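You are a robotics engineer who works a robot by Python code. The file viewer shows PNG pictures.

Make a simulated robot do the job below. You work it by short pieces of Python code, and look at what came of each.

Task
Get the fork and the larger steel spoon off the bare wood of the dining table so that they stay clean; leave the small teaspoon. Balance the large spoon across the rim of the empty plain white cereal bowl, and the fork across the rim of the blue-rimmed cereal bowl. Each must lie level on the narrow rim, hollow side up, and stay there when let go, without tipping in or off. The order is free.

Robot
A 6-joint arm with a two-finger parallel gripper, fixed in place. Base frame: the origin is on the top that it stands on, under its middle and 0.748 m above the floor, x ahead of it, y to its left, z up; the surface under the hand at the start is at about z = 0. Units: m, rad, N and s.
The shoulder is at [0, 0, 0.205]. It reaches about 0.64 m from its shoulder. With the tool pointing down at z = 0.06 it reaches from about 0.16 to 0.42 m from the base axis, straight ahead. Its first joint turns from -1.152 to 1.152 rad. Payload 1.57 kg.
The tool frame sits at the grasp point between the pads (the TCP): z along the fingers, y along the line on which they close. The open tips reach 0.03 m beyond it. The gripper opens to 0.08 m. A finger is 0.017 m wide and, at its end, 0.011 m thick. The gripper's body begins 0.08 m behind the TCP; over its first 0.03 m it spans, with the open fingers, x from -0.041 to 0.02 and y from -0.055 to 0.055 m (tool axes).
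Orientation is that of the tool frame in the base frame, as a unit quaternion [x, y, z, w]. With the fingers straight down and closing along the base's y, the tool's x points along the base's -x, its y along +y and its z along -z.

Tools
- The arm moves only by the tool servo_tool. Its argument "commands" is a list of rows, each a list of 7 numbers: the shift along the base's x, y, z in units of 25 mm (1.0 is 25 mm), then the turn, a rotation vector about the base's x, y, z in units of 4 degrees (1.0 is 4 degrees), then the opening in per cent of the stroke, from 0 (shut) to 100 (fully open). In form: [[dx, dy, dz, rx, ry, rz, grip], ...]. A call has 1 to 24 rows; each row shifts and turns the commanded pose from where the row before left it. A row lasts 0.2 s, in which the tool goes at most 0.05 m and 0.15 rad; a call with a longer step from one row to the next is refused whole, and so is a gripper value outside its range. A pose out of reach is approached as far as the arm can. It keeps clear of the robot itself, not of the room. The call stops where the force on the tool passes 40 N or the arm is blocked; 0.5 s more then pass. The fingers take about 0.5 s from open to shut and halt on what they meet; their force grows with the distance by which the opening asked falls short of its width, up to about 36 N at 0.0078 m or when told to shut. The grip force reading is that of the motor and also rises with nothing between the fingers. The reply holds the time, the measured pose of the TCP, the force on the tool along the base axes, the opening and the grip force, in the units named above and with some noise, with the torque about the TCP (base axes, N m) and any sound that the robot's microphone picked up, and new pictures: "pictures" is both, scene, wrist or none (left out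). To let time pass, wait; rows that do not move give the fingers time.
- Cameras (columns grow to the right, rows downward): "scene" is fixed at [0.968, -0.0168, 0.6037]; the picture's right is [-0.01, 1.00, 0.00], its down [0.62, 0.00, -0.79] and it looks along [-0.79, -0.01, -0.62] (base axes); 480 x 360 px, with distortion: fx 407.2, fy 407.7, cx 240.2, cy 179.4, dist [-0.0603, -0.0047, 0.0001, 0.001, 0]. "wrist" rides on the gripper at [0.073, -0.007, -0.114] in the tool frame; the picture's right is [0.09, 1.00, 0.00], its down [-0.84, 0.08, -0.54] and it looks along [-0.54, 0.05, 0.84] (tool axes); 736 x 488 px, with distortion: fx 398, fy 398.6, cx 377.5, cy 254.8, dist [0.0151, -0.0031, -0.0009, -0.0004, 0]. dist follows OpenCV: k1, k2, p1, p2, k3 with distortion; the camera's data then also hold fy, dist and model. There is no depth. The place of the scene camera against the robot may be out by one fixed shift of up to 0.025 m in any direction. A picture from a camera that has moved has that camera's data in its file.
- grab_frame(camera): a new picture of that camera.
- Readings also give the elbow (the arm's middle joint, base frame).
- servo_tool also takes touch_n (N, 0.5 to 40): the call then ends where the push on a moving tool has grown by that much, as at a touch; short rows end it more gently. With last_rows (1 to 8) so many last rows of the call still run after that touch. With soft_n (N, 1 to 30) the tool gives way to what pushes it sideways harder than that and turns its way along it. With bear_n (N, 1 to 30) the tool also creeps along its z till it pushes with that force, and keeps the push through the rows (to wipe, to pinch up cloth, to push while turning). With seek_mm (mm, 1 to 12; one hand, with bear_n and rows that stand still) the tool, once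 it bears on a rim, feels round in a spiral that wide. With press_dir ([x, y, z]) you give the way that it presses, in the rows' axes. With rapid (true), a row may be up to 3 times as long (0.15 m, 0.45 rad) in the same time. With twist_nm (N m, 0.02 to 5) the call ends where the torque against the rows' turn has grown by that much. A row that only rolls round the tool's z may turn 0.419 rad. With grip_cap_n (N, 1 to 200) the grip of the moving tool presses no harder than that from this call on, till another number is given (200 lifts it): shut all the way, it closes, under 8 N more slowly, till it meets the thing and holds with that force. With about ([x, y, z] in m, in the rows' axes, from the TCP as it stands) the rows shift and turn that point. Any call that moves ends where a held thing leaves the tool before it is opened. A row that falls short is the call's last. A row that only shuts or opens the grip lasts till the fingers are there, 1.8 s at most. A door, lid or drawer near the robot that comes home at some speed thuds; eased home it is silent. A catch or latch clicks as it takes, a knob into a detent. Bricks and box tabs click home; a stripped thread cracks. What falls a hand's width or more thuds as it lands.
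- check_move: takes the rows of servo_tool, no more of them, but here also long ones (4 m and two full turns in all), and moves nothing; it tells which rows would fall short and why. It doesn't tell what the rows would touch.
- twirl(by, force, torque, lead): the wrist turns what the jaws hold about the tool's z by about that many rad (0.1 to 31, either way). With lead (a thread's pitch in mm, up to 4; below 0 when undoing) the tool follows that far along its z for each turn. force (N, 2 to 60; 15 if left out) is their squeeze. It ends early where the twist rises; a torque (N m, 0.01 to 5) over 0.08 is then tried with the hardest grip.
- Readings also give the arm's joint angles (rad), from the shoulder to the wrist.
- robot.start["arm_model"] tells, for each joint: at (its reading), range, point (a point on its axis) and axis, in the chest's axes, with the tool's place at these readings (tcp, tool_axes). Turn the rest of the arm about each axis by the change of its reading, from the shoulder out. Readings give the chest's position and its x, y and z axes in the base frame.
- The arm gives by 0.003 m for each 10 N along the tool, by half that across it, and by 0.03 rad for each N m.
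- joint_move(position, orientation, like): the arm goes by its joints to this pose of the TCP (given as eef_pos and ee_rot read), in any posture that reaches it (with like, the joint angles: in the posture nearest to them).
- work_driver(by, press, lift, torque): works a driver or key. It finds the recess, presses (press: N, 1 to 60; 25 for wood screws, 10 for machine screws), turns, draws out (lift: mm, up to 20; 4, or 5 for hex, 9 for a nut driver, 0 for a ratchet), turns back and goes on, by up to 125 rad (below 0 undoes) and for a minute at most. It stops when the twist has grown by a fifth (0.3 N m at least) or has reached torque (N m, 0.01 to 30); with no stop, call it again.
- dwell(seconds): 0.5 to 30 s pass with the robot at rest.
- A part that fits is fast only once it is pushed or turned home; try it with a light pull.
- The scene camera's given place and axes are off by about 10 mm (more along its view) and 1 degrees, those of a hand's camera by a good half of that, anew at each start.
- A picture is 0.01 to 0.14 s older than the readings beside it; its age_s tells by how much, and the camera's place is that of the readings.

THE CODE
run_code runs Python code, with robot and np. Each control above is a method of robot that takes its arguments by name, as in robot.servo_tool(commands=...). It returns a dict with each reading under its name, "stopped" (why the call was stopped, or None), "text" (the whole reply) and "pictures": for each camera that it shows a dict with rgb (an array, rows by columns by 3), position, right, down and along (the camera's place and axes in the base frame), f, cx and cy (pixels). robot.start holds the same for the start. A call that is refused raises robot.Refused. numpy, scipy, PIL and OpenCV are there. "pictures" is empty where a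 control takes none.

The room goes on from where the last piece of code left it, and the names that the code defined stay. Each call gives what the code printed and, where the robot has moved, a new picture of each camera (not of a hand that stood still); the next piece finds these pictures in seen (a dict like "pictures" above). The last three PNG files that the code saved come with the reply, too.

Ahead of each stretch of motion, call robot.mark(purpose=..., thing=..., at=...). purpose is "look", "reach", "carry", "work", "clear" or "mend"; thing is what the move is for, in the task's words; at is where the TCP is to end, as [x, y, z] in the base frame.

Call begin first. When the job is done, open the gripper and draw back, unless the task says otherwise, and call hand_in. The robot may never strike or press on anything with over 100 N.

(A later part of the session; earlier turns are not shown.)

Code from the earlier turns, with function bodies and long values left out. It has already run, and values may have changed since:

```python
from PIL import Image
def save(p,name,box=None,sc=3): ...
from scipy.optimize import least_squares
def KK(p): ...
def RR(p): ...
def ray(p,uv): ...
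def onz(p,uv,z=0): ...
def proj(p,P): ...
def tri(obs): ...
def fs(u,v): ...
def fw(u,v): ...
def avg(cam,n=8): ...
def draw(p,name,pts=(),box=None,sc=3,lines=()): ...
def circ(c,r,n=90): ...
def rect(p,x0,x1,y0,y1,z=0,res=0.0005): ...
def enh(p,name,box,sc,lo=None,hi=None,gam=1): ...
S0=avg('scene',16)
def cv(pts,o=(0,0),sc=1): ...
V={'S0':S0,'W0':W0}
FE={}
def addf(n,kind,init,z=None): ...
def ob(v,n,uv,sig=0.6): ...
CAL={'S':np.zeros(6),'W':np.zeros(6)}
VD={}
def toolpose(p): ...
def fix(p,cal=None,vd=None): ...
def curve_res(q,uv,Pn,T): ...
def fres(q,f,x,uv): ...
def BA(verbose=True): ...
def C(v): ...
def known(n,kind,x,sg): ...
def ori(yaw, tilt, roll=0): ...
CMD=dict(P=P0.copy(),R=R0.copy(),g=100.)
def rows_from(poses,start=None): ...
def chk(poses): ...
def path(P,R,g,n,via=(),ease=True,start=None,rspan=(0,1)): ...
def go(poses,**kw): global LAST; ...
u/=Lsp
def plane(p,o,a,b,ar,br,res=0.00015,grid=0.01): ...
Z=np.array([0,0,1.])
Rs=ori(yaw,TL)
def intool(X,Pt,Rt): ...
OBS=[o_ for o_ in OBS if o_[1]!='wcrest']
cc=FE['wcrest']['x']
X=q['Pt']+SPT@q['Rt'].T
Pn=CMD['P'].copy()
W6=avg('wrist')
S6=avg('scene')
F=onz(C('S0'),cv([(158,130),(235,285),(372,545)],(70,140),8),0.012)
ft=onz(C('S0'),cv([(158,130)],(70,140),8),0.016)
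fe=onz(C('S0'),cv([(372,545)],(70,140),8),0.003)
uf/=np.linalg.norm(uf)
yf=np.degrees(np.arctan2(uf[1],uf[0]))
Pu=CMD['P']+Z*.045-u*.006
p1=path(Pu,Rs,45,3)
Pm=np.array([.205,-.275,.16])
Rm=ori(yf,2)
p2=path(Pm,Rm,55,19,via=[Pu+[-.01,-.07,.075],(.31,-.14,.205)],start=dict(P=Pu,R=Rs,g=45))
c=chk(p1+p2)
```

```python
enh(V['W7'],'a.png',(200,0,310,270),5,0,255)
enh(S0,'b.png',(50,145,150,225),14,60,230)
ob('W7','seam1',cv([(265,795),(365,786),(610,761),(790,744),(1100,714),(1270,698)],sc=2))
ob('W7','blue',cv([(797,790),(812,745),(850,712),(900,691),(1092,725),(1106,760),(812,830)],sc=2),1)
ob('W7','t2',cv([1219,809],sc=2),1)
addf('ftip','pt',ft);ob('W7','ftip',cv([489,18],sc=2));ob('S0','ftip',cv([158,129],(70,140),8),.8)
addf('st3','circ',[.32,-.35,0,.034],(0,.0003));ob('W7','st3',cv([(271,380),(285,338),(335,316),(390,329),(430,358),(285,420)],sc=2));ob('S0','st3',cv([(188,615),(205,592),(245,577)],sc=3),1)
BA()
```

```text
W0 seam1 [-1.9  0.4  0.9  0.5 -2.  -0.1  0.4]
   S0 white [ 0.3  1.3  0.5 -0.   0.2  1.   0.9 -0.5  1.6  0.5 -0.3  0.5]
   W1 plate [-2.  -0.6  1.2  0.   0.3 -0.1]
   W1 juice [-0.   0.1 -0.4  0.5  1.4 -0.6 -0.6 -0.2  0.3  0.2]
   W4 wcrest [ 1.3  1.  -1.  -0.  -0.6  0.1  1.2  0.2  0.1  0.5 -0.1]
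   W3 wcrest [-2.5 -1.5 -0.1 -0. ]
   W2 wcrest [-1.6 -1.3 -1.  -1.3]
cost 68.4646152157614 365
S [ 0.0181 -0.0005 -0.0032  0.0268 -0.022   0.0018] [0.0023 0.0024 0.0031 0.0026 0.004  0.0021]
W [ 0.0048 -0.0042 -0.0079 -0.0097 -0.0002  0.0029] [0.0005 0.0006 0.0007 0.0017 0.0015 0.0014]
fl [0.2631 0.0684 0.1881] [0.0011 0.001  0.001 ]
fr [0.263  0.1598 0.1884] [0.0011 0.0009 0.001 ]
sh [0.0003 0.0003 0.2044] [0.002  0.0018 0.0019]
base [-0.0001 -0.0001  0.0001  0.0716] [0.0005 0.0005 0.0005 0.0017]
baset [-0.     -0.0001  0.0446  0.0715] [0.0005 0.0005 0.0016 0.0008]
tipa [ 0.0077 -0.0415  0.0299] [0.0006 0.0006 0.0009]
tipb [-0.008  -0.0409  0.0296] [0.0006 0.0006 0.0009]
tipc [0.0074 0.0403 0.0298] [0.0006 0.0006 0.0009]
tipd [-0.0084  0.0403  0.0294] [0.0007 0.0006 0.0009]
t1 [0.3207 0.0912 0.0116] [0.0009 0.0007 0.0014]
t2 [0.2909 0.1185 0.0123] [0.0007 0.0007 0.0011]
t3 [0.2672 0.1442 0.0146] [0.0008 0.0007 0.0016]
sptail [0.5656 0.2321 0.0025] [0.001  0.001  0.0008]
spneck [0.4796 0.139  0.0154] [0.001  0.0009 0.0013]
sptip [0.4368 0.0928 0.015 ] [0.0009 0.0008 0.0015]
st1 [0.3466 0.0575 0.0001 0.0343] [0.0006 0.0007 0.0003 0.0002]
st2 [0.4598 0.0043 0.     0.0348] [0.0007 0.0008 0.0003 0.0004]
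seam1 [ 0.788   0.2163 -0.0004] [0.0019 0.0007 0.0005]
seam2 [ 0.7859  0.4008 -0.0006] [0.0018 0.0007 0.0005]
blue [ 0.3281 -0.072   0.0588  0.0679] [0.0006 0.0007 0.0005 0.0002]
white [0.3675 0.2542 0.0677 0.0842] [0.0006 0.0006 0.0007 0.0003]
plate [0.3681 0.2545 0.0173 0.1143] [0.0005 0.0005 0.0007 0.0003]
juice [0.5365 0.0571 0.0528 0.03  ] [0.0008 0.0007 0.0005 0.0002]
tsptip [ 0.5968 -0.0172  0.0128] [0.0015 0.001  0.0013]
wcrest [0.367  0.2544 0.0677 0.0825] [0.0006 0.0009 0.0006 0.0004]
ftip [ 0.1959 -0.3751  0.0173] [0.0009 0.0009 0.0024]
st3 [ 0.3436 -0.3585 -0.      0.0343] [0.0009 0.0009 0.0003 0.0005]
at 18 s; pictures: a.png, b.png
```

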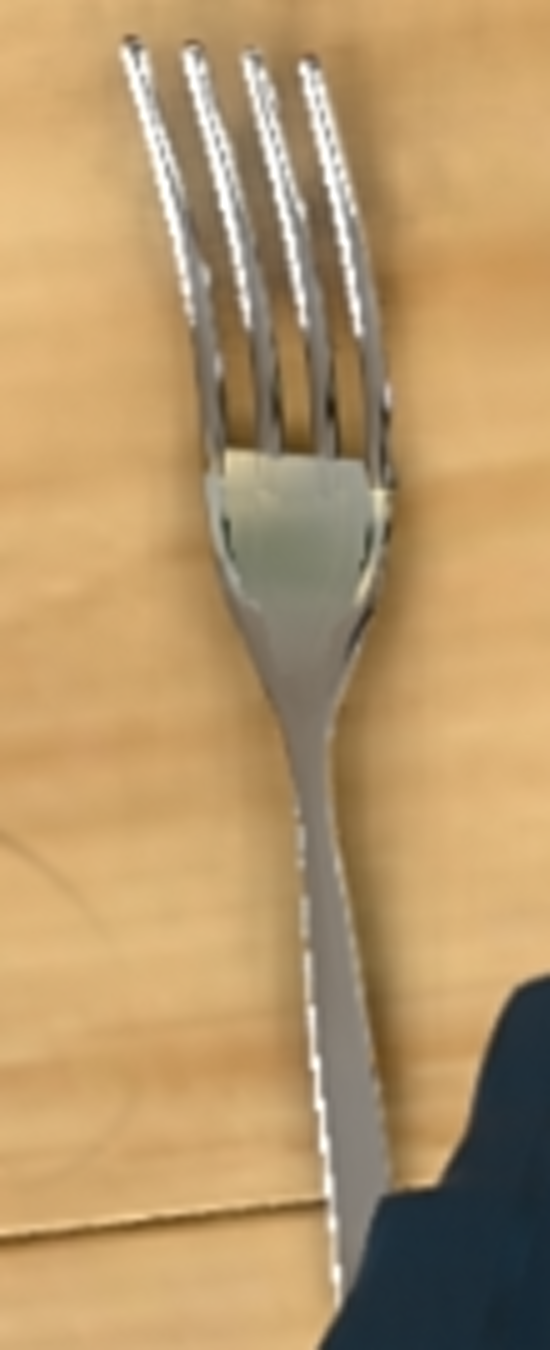

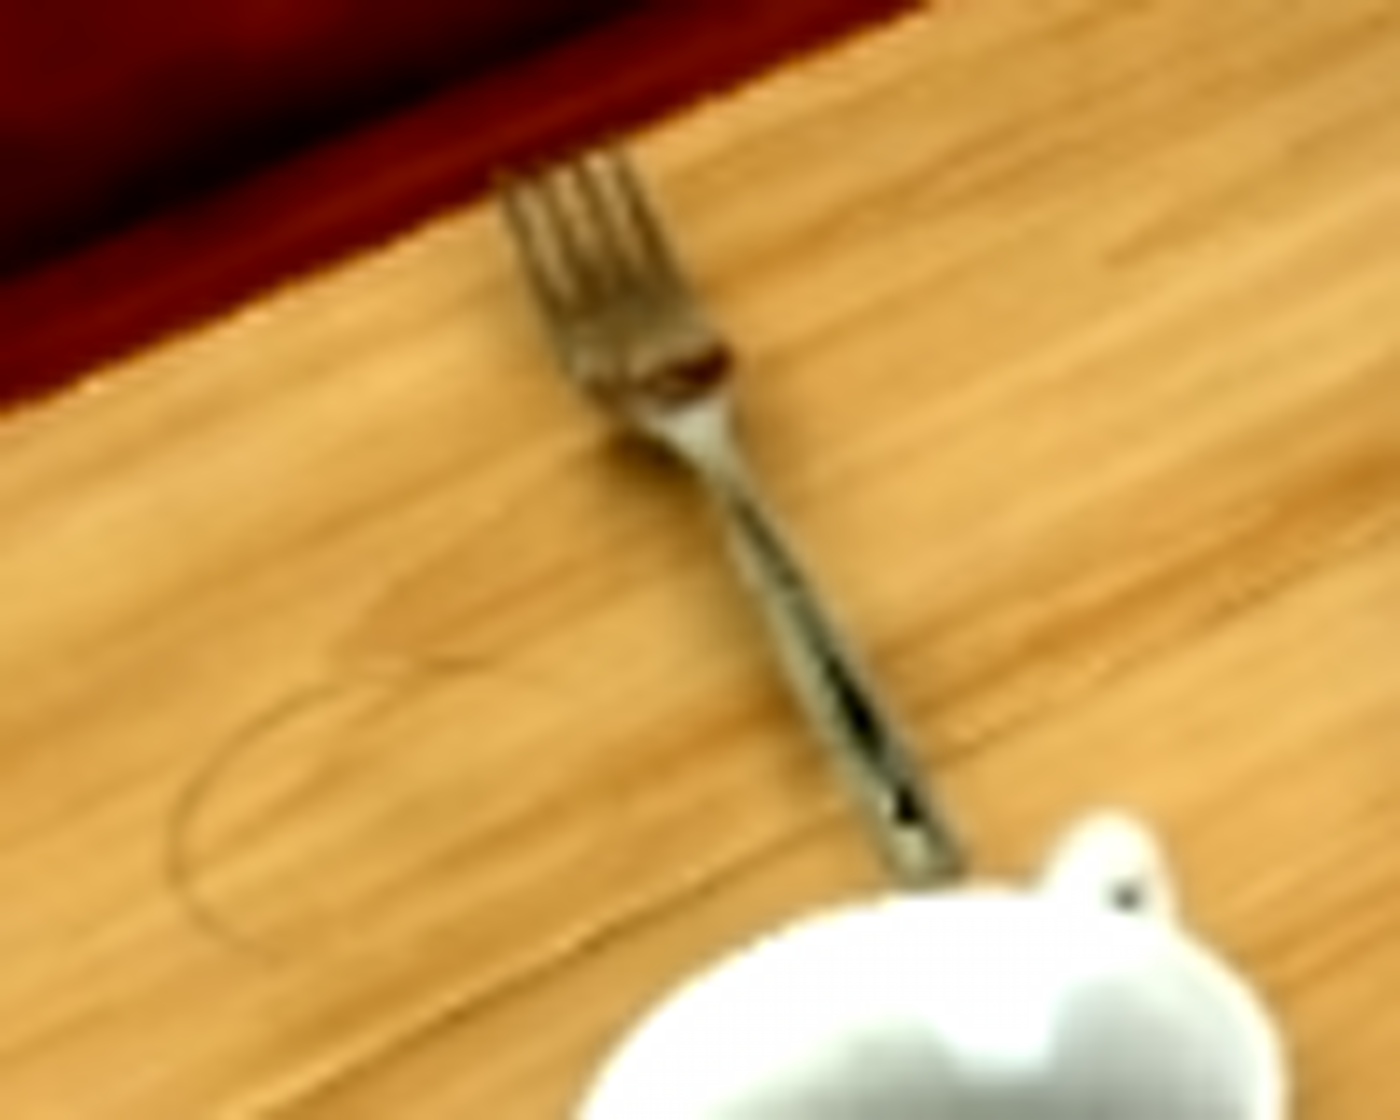

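```python
wl=cv([(220,47),(295,455),(298,520),(303,620),(305,700),(315,790),(328,900),(338,1000),(348,1100),(357,1180)],(200,0),5)
sl=cv([(552,155),(628,305),(655,365),(690,425),(725,480),(770,560),(825,660),(878,765),(925,860)],(50,145),14)
from scipy.interpolate import interp1d
fs_=interp1d(sl[:,1],sl[:,0],fill_value='extrapolate')
pts=[]
for w in wl:
    zs=np.linspace(-.01,.04,201);Xs=np.array([onz(C('W7'),w,z) for z in (-.01,.04)]);Xs=Xs[0]+np.outer(np.linspace(0,1,201),Xs[1]-Xs[0])
    uv=proj(C('S0'),Xs);i=np.argmin(abs(fs_(uv[:,1])-uv[:,0]));pts.append(Xs[i])
pts=np.array(pts);m=pts.mean(0);uf=np.r_[np.linalg.svd((pts-m)[:,:2])[2][0],0];uf*=np.sign(uf[0]);nf=np.array([-uf[1],uf[0],0]);yf=np.degrees(np.arctan2(uf[1],uf[0]))
of=(m+uf*((pts[0]-m)@uf))*[1,1,0];print(of,yf);print(np.c_[(pts-of)@uf,(pts-of)@nf,pts[:,2]])
Image.fromarray(np.vstack([plane(C('W7'),of,uf,Z,(-.01,.22),(-.04,.06)),plane(C('W7'),of+Z*.008,uf,nf,(-.01,.22),(-.03,.03))])).save('a.png')
```

```text
[ 0.196  -0.3751  0.    ] 33.03043274926643
[[-0.     -0.0003  0.0178]
 [ 0.0457  0.0004  0.0043]
 [ 0.0537  0.0002  0.0047]
 [ 0.0664 -0.0001  0.006 ]
 [ 0.0767 -0.0003  0.008 ]
 [ 0.0895 -0.      0.0082]
 [ 0.1067  0.0001  0.0073]
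 [ 0.1233  0.0001  0.0067]
 [ 0.1412  0.      0.006 ]
 [ 0.1574 -0.0002  0.004 ]]
at 18 s; pictures: a.png
```

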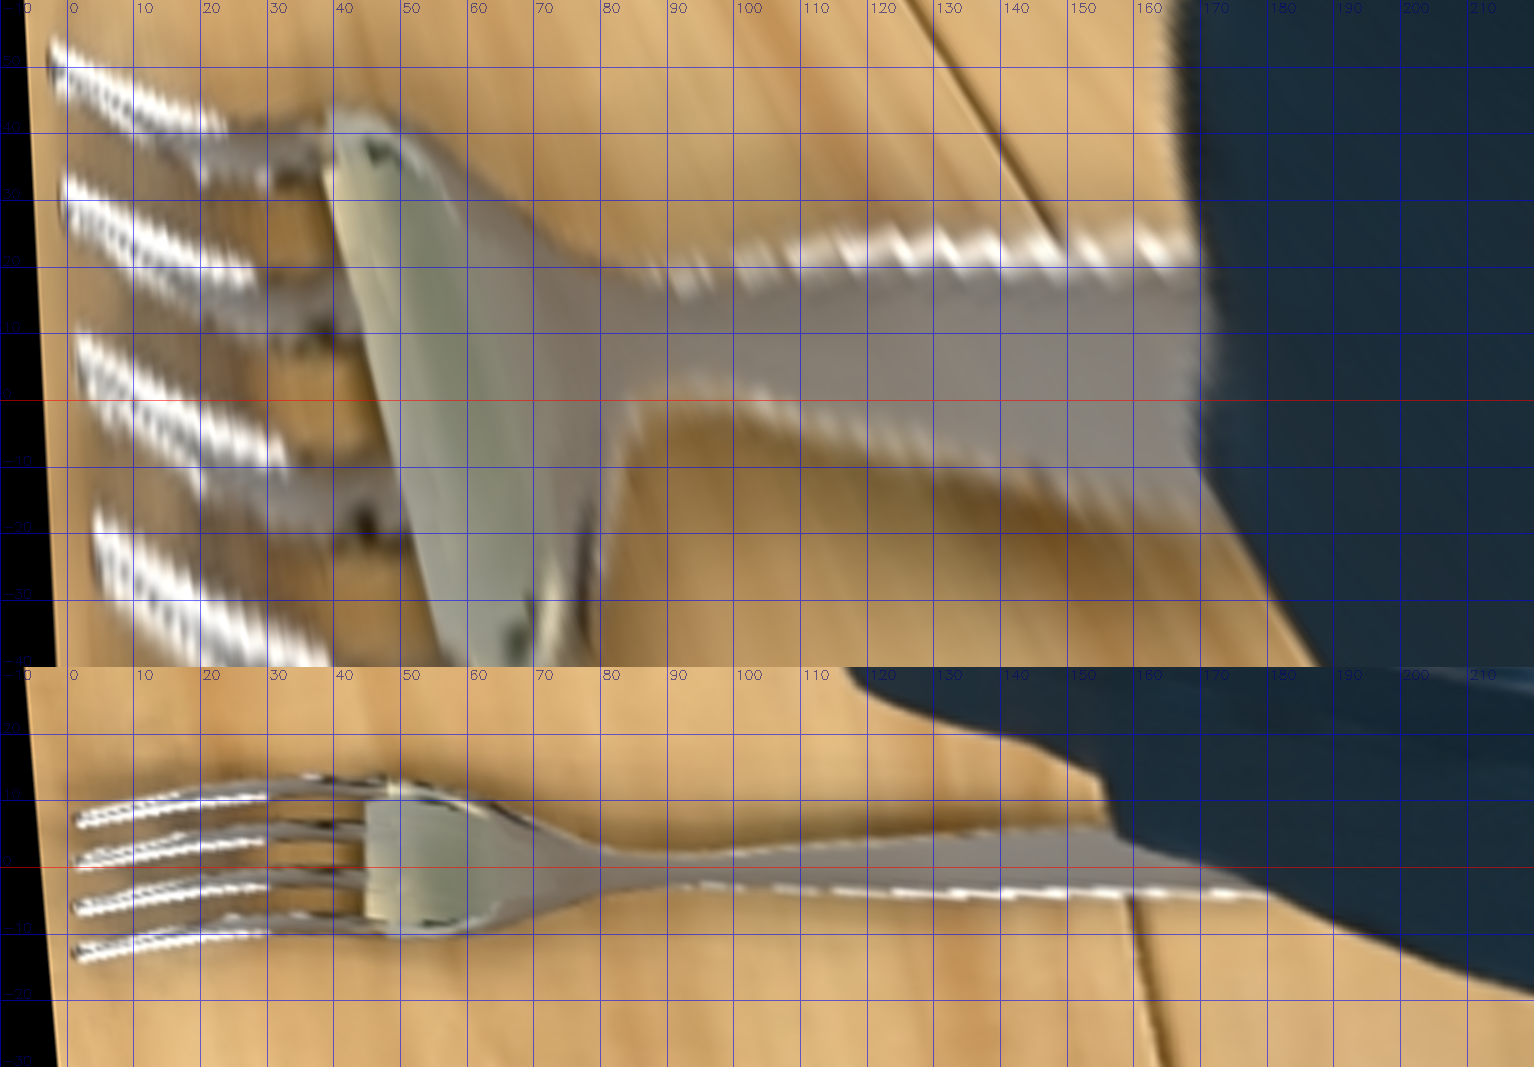

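```python
Rf=ori(yf,12);Gf=of+uf*.107+Z*.003;Pf=Gf-Rf[:,2]*.03
Ppre=Pf+Z*.024-uf*.012
pp=path(Ppre,Rf,36,8,via=[Ppre+Z*.05-uf*.012])
c=chk(pp+[(Pf-Z*.001,Rf,36)]);print(Pf,c)
if 'every row' in c:
    robot.mark(purpose='reach',thing='fork',at=Pf.tolist())
    r=go(pp)
    V['W8']=avg('wrist');S8=avg('scene')
    q=C('W8');print(q['Pt'],q['Pt']-Ppre)
    draw(q,'a.png',pts,None,2,[circ(FE[n]['x'],FE[n]['x'][3]) for n in('blue','st3')])
    save(S8,'b.png',(50,90,180,270),6)
```

```text
[ 0.2805 -0.3201  0.0323] would fall short: row 6 (row 6: the arm is stretched; short by 0.009 m and 0.017 rad; another posture of the arm reaches the last pose)
at 18 s; pictures: scene, wrist
```

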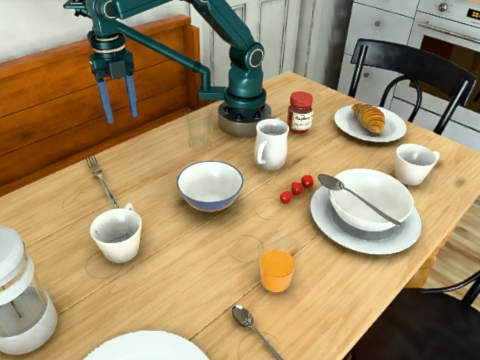

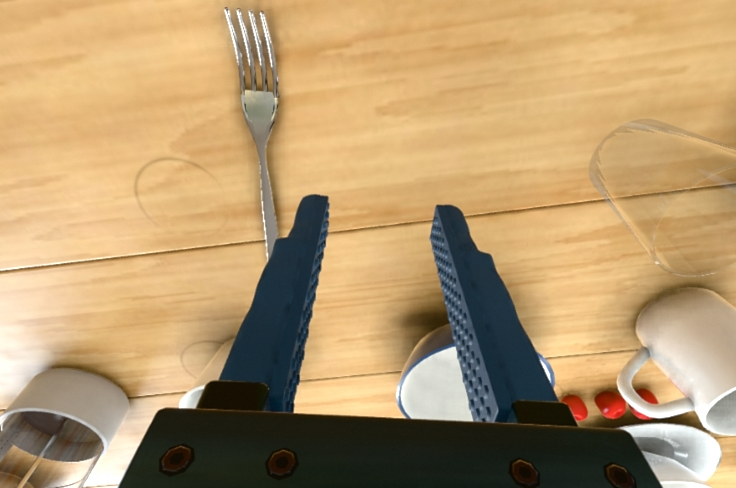

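```python
Rf=ori(yf,13,-2);Gf=of+uf*.107+Z*.0033;Pf=Gf-Rf[:,2]*.03
Ppre=Pf+Z*.024-uf*.012+nf*.001
pp=path(Ppre,Rf,36,8,via=[Ppre+Z*.045-uf*.015+nf*.012],rspan=(0,.85))
c=chk(pp+[(Pf-Z*.001,Rf,36)]);print(Pf,c)
if 'every row' in c:
    robot.mark(purpose='reach',thing='fork',at=Pf.tolist())
    r=go(pp)
    V['W8']=avg('wrist');S8=avg('scene')
    q=C('W8');print(q['Pt'],q['Pt']-Ppre)
    draw(q,'a.png',pts,None,2,[circ(FE[n]['x'],FE[n]['x'][3]) for n in('blue','st3')])
    save(S8,'b.png',(50,90,180,270),6)
```

```text
[ 0.2795 -0.3196  0.0325] every row is in reach
time_s: 20.5
eef_pos: [0.2698, -0.3253, 0.058]
ee_rot: [-0.284, 0.952, 0.017, 0.114]
contact_force: [-0.1, -0.2, 1.1]
torque: [-0.02, 0.01, 0.01]
opening: 0.0297
grip_force: 0.0
joint angles: [0.901, 1.169, 0.0, 0.504, 0.227, 1.419, -1.508]
elbow: [0.1336, -0.1723, 0.2728]
joints allow a turn about the tool's z of: [4.363, -1.396]
chest position: [0.0001, 0.0004, 0.2049]
chest axes: [[1.0, 0.0, 0.0], [0.0, 1.0, 0.0], [0.0, 0.0, 1.0]]
err [ 0.0009 -0.      0.0015] [ 0.0031 -0.0002 -0.0003]
[ 0.2673 -0.326   0.057 ] [-0.0017 -0.0007  0.0005]
at 21 s; pictures: scene, wrist, a.png, b.png
```

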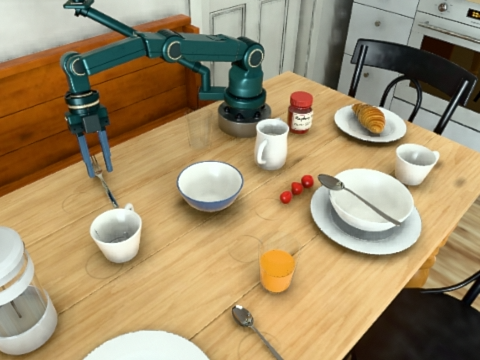

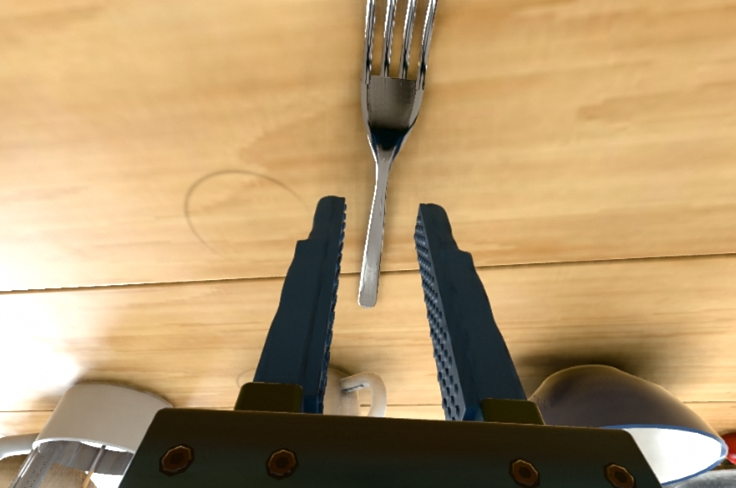

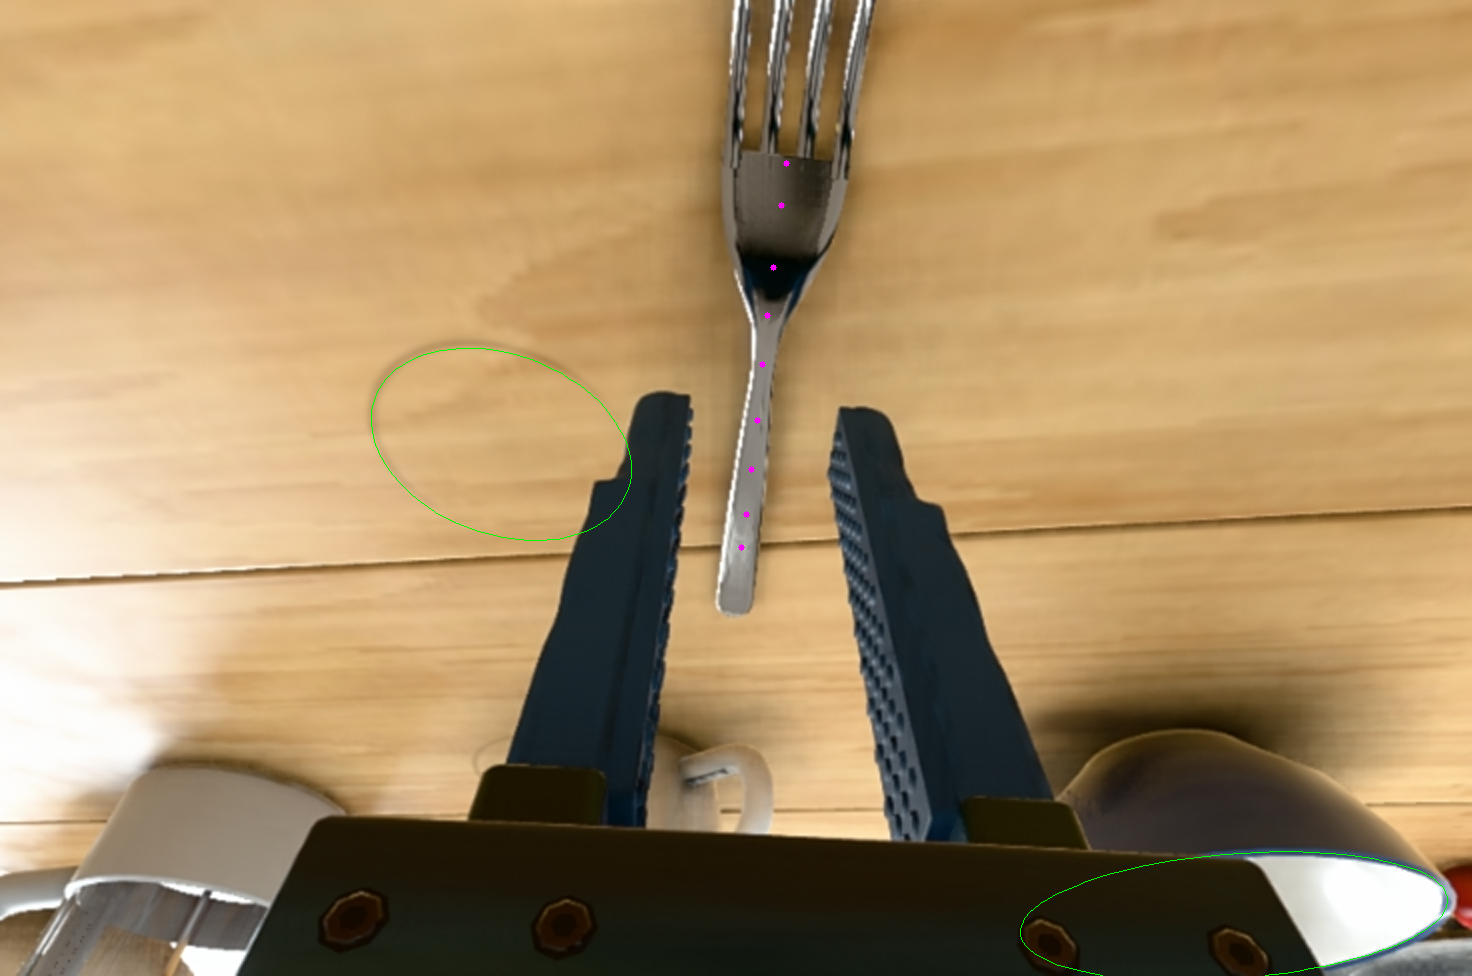

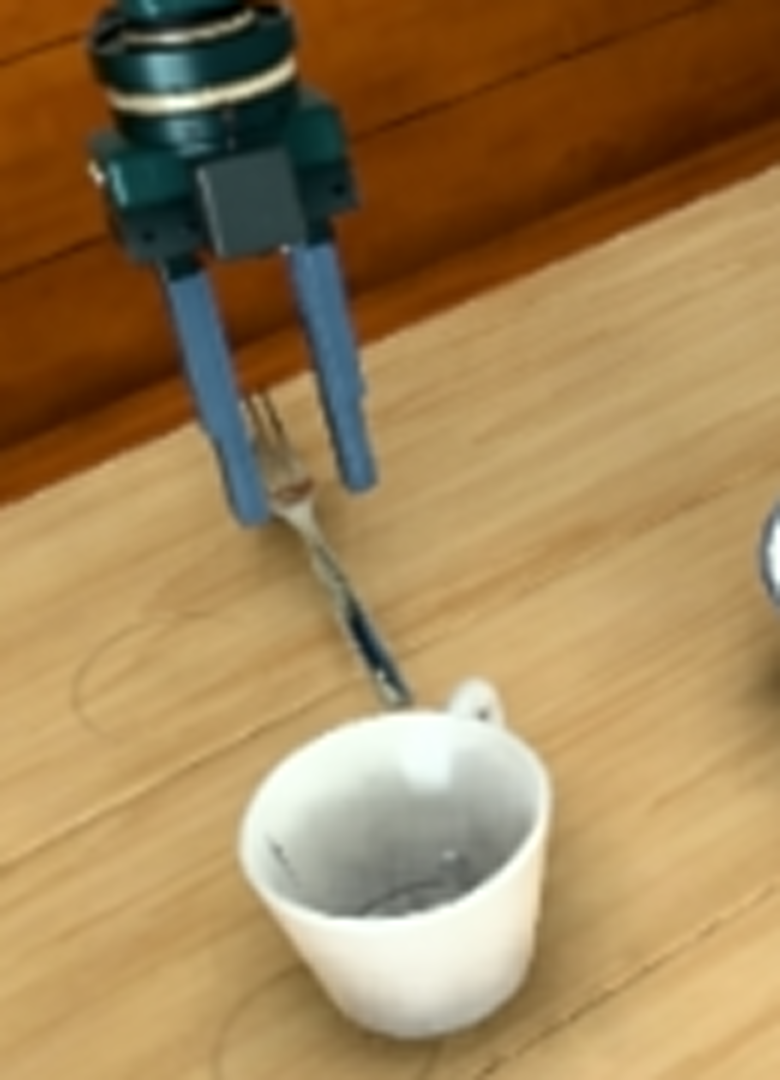

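```python
import inspect
def BA(verbose=True,show=None):
    names=list(FE);vs=[v for v in V if v[0]=='W']
    x0=np.concatenate([CAL['S'],CAL['W']]+[VD.get(v,np.zeros(6)) for v in vs]+[FE[n]['x'] for n in names])
    def unp(x):
        cal={'S':x[:6],'W':x[6:12]};i=12;vd={};fx={}
        for v in vs: vd[v]=x[i:i+6];i+=6
        for n in names: L=len(FE[n]['x']);fx[n]=x[i:i+L];i+=L
        return cal,vd,fx
    def F(x,det=False):
        cal,vd,fx=unp(x);Q={v:fix(V[v],cal,vd.get(v)) for v in V}
        r=[cal['S']/np.array([.02]*3+[.015]*3),cal['W']/np.array([.005]*3+[.009]*3)]+[vd[v]/np.array([.0007]*3+[.002]*3) for v in vs]
        for n in names:
            f=FE[n]
            if f['z'] is not None: r.append([(fx[n][2]-f['z'][0])/f['z'][1]])
            if 'prior' in f: r.append((fx[n]-f['prior'][0])/f['prior'][1])
        for v,n,uv,sig in OBS:
            e=fres(Q[v],FE[n],fx[n],uv);r.append(e/sig)
            if det and np.abs(e).max()>1.6: print('  ',v,n,np.round(e,1))
        return np.concatenate(r)
    sol=least_squares(F,x0,loss='soft_l1',f_scale=2,x_scale=0.01,max_nfev=20)
    cal,vd,fx=unp(sol.x);CAL.update(cal);VD.update(vd)
    for n in names: FE[n]['x']=fx[n]
    sd=unp(np.sqrt(np.diag(np.linalg.pinv(sol.jac.T@sol.jac))))
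    F(sol.x,True);print('cost',sol.cost,len(sol.fun))
    for k in 'SW': print(k,CAL[k],sd[0][k])
    for v in vs: print(v,VD[v])
    for n in show or names: print(n,fx[n],sd[2][n])
addf('seam0','line',[.787,.03,0],(0,.0005));ob('W7','seam0',cv([(10,543),(250,514),(510,483),(680,463),(850,443),(950,431),(1190,402)],sc=2));ob('W8','seam0',cv([(10,586),(300,569),(550,555),(700,547),(800,542),(1000,531),(1250,519),(1460,508)],sc=2))
ob('W8','st3',cv([(370,415),(390,365),(460,342),(530,352),(580,378),(395,474)],sc=2))
ob('W8','blue',cv([(1260,854),(1320,853),(1400,866),(1450,900),(1410,938),(1330,964)],sc=2),1)
addf('froot','pt',pts[1]);ob('W7','froot',wl[1]);ob('W8','froot',cv([788,155],sc=2));ob('S0','froot',sl[1],1.5)
addf('ftail','pt',[.36,-.268,.002],(.002,.001));ob('W8','ftail',cv([733,615],sc=2))
BA(show=['blue','ftip','froot','ftail','seam0','st3'])
for n in('ftip','froot','ftail'): print(n,(FE[n]['x']-of)@np.c_[uf,nf,Z])
q=C('W8');print(q['Pt']-Ppre,(q['Pt']+q['Rt'][:,2]*.03-of)@np.c_[uf,nf,Z])
Image.fromarray(plane(q,of+Z*.006,uf,nf,(-.01,.22),(-.03,.03))).save('a.png')
```

```text
W0 seam1 [-1.7  0.5  1.   0.5 -2.  -0.2  0.3]
   S0 white [ 0.2  1.3  0.5 -0.   0.2  1.   0.9 -0.5  1.6  0.4 -0.3  0.5]
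   W1 plate [-1.7 -0.4  1.3  0.1  0.4  0. ]
   W3 wcrest [-1.9 -0.9 -0.3 -0.2]
   S0 froot [1.5 2.6]
cost 72.9042451876158 408
S [ 0.0174 -0.0005 -0.0033  0.0266 -0.0222  0.0015] [0.0025 0.0025 0.0031 0.0026 0.004  0.0022]
W [ 0.0048 -0.0035 -0.008  -0.0087  0.0006  0.0034] [0.0006 0.0006 0.0007 0.0018 0.0019 0.0018]
W0 [-0.0005 -0.0003  0.0002 -0.0012  0.0011  0.0003]
W1 [ 0.0002  0.0002  0.0002  0.0003 -0.0003  0.0007]
W2 [-0.0002 -0.0001 -0.0001 -0.0013 -0.      0.0003]
W3 [ 0.0001  0.0002 -0.0004 -0.0005  0.0004 -0.0012]
W4 [ 0.0005 -0.0005  0.0001  0.0012 -0.0001 -0.0002]
W7 [-0.0005  0.0002  0.0006  0.0032  0.0009 -0.0005]
W8 [ 0.0005  0.0009  0.0006 -0.     -0.0009  0.0002]
blue [ 0.3277 -0.0717  0.0596  0.0678] [0.0008 0.0007 0.0005 0.0002]
ftip [ 0.195  -0.3749  0.0171] [0.001  0.001  0.0024]
froot [ 0.2325 -0.3495  0.0063] [0.001  0.0008 0.0016]
ftail [ 0.359  -0.2684  0.002 ] [0.0015 0.0012 0.001 ]
seam0 [ 0.7866  0.0327 -0.0004] [0.0023 0.0011 0.0005]
st3 [ 0.3428 -0.3581 -0.      0.0345] [0.001  0.0009 0.0003 0.0003]
ftip [-0.0008  0.0007  0.0171]
froot [0.0445 0.0015 0.0063]
ftail [0.1947 0.0006 0.002 ]
[-0.0011  0.0002  0.001 ] [0.0941 0.0018 0.0283]
at 21 s; pictures: a.png
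```

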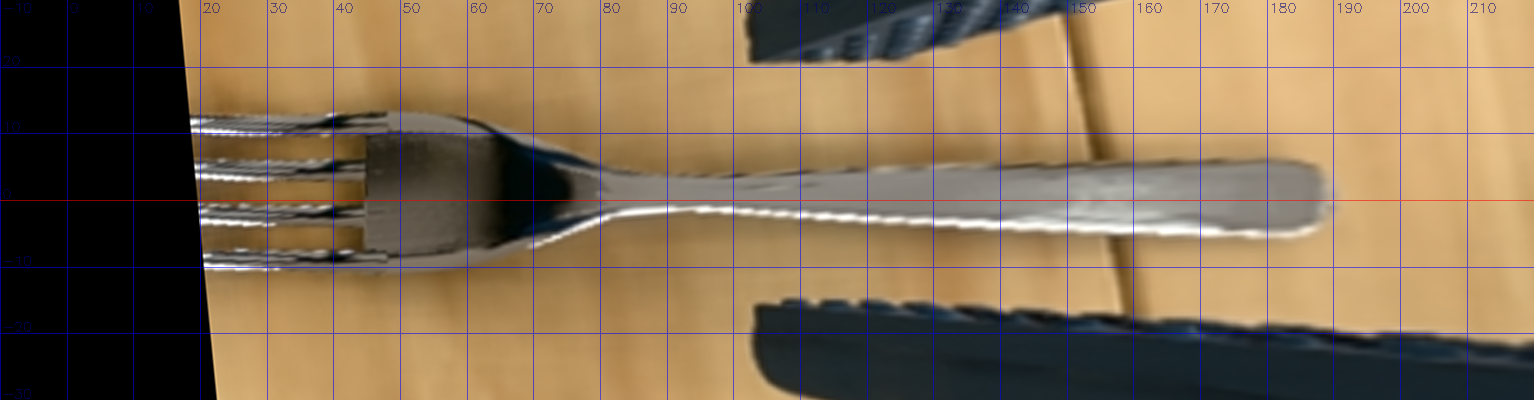

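```python
Pc=Pf-Z*.001
robot.mark(purpose='reach',thing='fork',at=Pc.tolist())
pp=path(Pc,Rf,28,5)+[(Pc,Rf,28)]
r=go(pp)
if r['stopped'] is None and r['contact_force'][2]<2.5:
    r=go([(Pc,Rf,0),(Pc,Rf,0)],grip_cap_n=18)
W9=avg('wrist');S9=avg('scene')
q=fix(W9);print(q['Pt'],q['Pt']-Pf)
FP=[FE[n]['x'] for n in('ftip','froot','ftail')]
draw(q,'a.png',FP,None,2,[circ(FE[n]['x'],FE[n]['x'][3]) for n in('blue','st3')])
draw(fix(S9),'b.png',FP,(50,90,180,270),6)
```

```text
time_s: 21.9
eef_pos: [0.2792, -0.3201, 0.0317]
ee_rot: [-0.283, 0.952, 0.019, 0.113]
contact_force: [1.2, -0.1, -1.1]
torque: [-0.02, 0.0, 0.05]
opening: 0.0234
grip_force: 0.0
joint angles: [0.871, 1.203, 0.0, 0.562, 0.229, 1.325, -1.499]
elbow: [0.1404, -0.1669, 0.2671]
joints allow a turn about the tool's z of: [4.363, -1.396]
chest position: [0.0001, 0.0004, 0.2049]
chest axes: [[1.0, 0.0, 0.0], [0.0, 1.0, 0.0], [0.0, 0.0, 1.0]]
err [-0.0003 -0.0005  0.0002] [ 0.0066  0.0029 -0.0017]
time_s: 23.0
eef_pos: [0.2794, -0.3202, 0.0316]
ee_rot: [-0.284, 0.952, 0.018, 0.113]
contact_force: [0.1, 0.3, -0.4]
mean force: [-0.02, 0.3, -0.08]
torque: [-0.01, 0.04, -0.04]
opening: 0.0072
grip_force: 17.7
joint angles: [0.871, 1.203, 0.0, 0.562, 0.229, 1.325, -1.499]
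elbow: [0.1404, -0.1669, 0.2671]
joints allow a turn about the tool's z of: [4.363, -1.396]
chest position: [0.0001, 0.0004, 0.2049]
chest axes: [[1.0, 0.0, 0.0], [0.0, 1.0, 0.0], [0.0, 0.0, 1.0]]
err [-0.0001 -0.0006  0.0001] [ 0.0045  0.0023 -0.0001]
[ 0.2788 -0.3189  0.0325] [-0.0007  0.0006  0.    ]
at 23 s; pictures: scene, wrist, a.png, b.png
```

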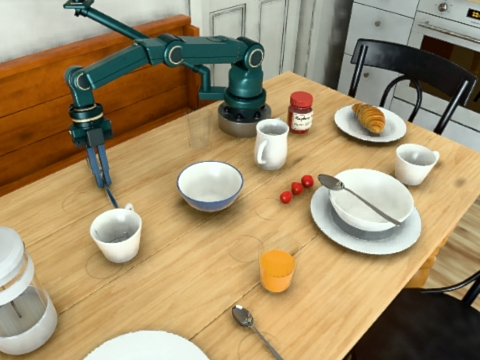

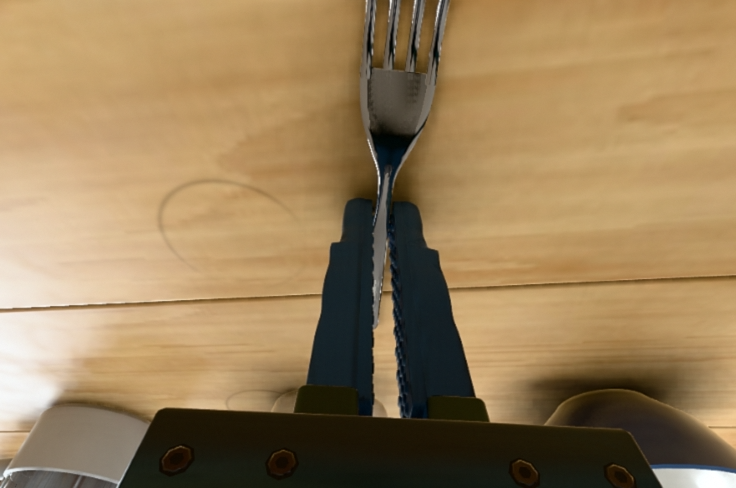

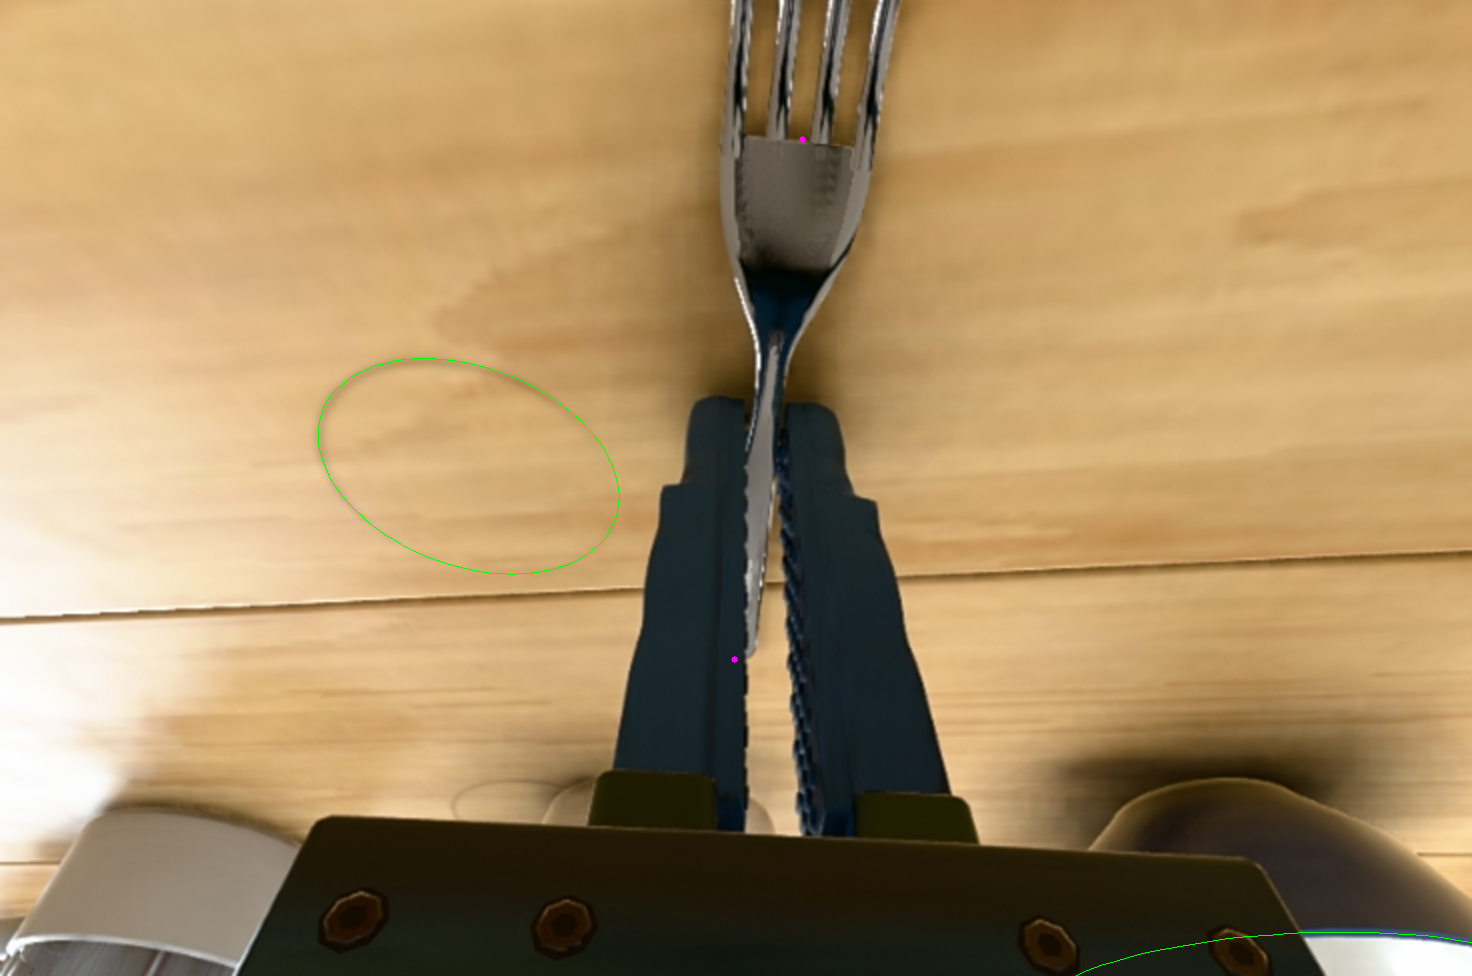

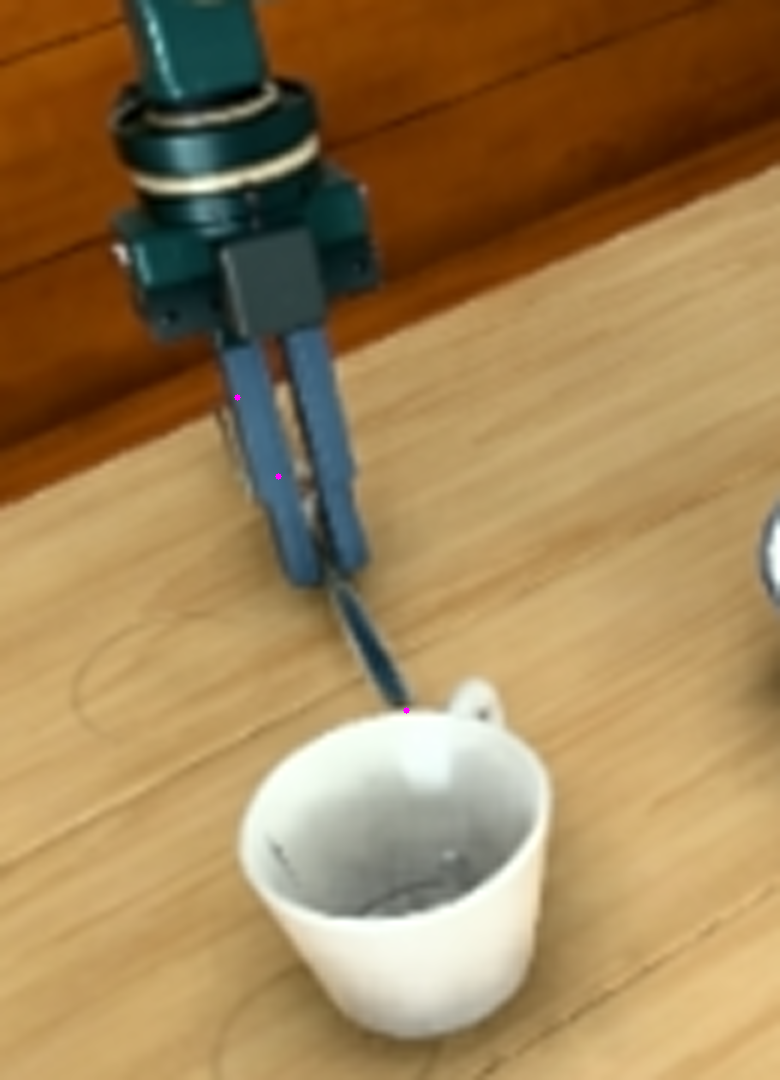

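```python
q9=fix(W9);Pt9,Rt9=q9['Pt'],q9['Rt']
of2=of+nf*.001
FT=intool(FP+[of2+uf*.040,of2+uf*.175],Pt9,Rt9)
cb=FE['blue']['x'].copy()
Pq=Pt9+(cb[:3]-(of2+uf*.1075));print(Pq)
Ph=Pq+Z*.012
pp=path(Ph,Rf,0,14,via=[Pc+Z*.10+nf*.025,Pq+Z*.07-nf*.02])
c=chk(pp+[(Pq,Rf,0)]);print(c);print(np.array([p[0]-Pc for p in pp]))
if 'every row' in c:
    robot.mark(purpose='carry',thing='fork',at=Pq.tolist())
    r=go(pp)
    W10=avg('wrist');S10=avg('scene')
    q=fix(W10);print(q['Pt'],q['Pt']-Ph);XF=q['Pt']+FT@q['Rt'].T;print(XF,np.linalg.norm((XF-cb[:3])[:,:2],axis=1))
    draw(q,'a.png',XF,None,2,[circ(cb,cb[3])])
    draw(fix(S10),'b.png',XF,(150,110,280,230),8,[circ(cb,cb[3])])
```

```text
[ 0.3209 -0.075   0.0921]
every row is in reach
[[-0.0009  0.0021  0.008 ]
 [-0.0018  0.0074  0.0207]
 [-0.0015  0.0178  0.0368]
 [ 0.0006  0.035   0.0542]
 [ 0.0051  0.0594  0.071 ]
 [ 0.0117  0.0899  0.0853]
 [ 0.0197  0.1238  0.0956]
 [ 0.0277  0.1577  0.101 ]
 [ 0.0346  0.1878  0.1015]
 [ 0.0394  0.2117  0.0978]
 [ 0.042   0.2282  0.0914]
 [ 0.0426  0.238   0.0839]
 [ 0.0421  0.2428  0.0772]
 [ 0.0414  0.2445  0.0726]]
time_s: 25.0
eef_pos: [0.3026, -0.1758, 0.1317]
ee_rot: [-0.283, 0.952, 0.018, 0.112]
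contact_force: [-0.3, 0.6, -0.9]
torque: [-0.02, 0.01, -0.05]
opening: 0.0
grip_force: 27.8
joint angles: [0.525, 0.527, 0.0, 1.372, 0.208, 1.119, -1.182]
elbow: [0.115, -0.0692, 0.3896]
joints allow a turn about the tool's z of: [4.189, -1.745]
chest position: [0.0001, 0.0004, 0.2049]
chest axes: [[1.0, 0.0, 0.0], [0.0, 1.0, 0.0], [0.0, 0.0, 1.0]]
stopped in row 8: the held thing left the tool; the commanded pose is now the measured one
err [-0.0183 -0.1008  0.0276] [ 0.0041  0.0042 -0.0019]
[ 0.3019 -0.1748  0.1319] [-0.019  -0.0998  0.0277]
[[ 0.2181 -0.2309  0.1165]
 [ 0.2556 -0.2055  0.1056]
 [ 0.382  -0.1243  0.1012]
 [ 0.2521 -0.2084  0.0994]
 [ 0.3653 -0.1347  0.0993]] [0.1932 0.1519 0.0756 0.1562 0.0734]
at 25 s; pictures: scene, wrist, a.png, b.png
```

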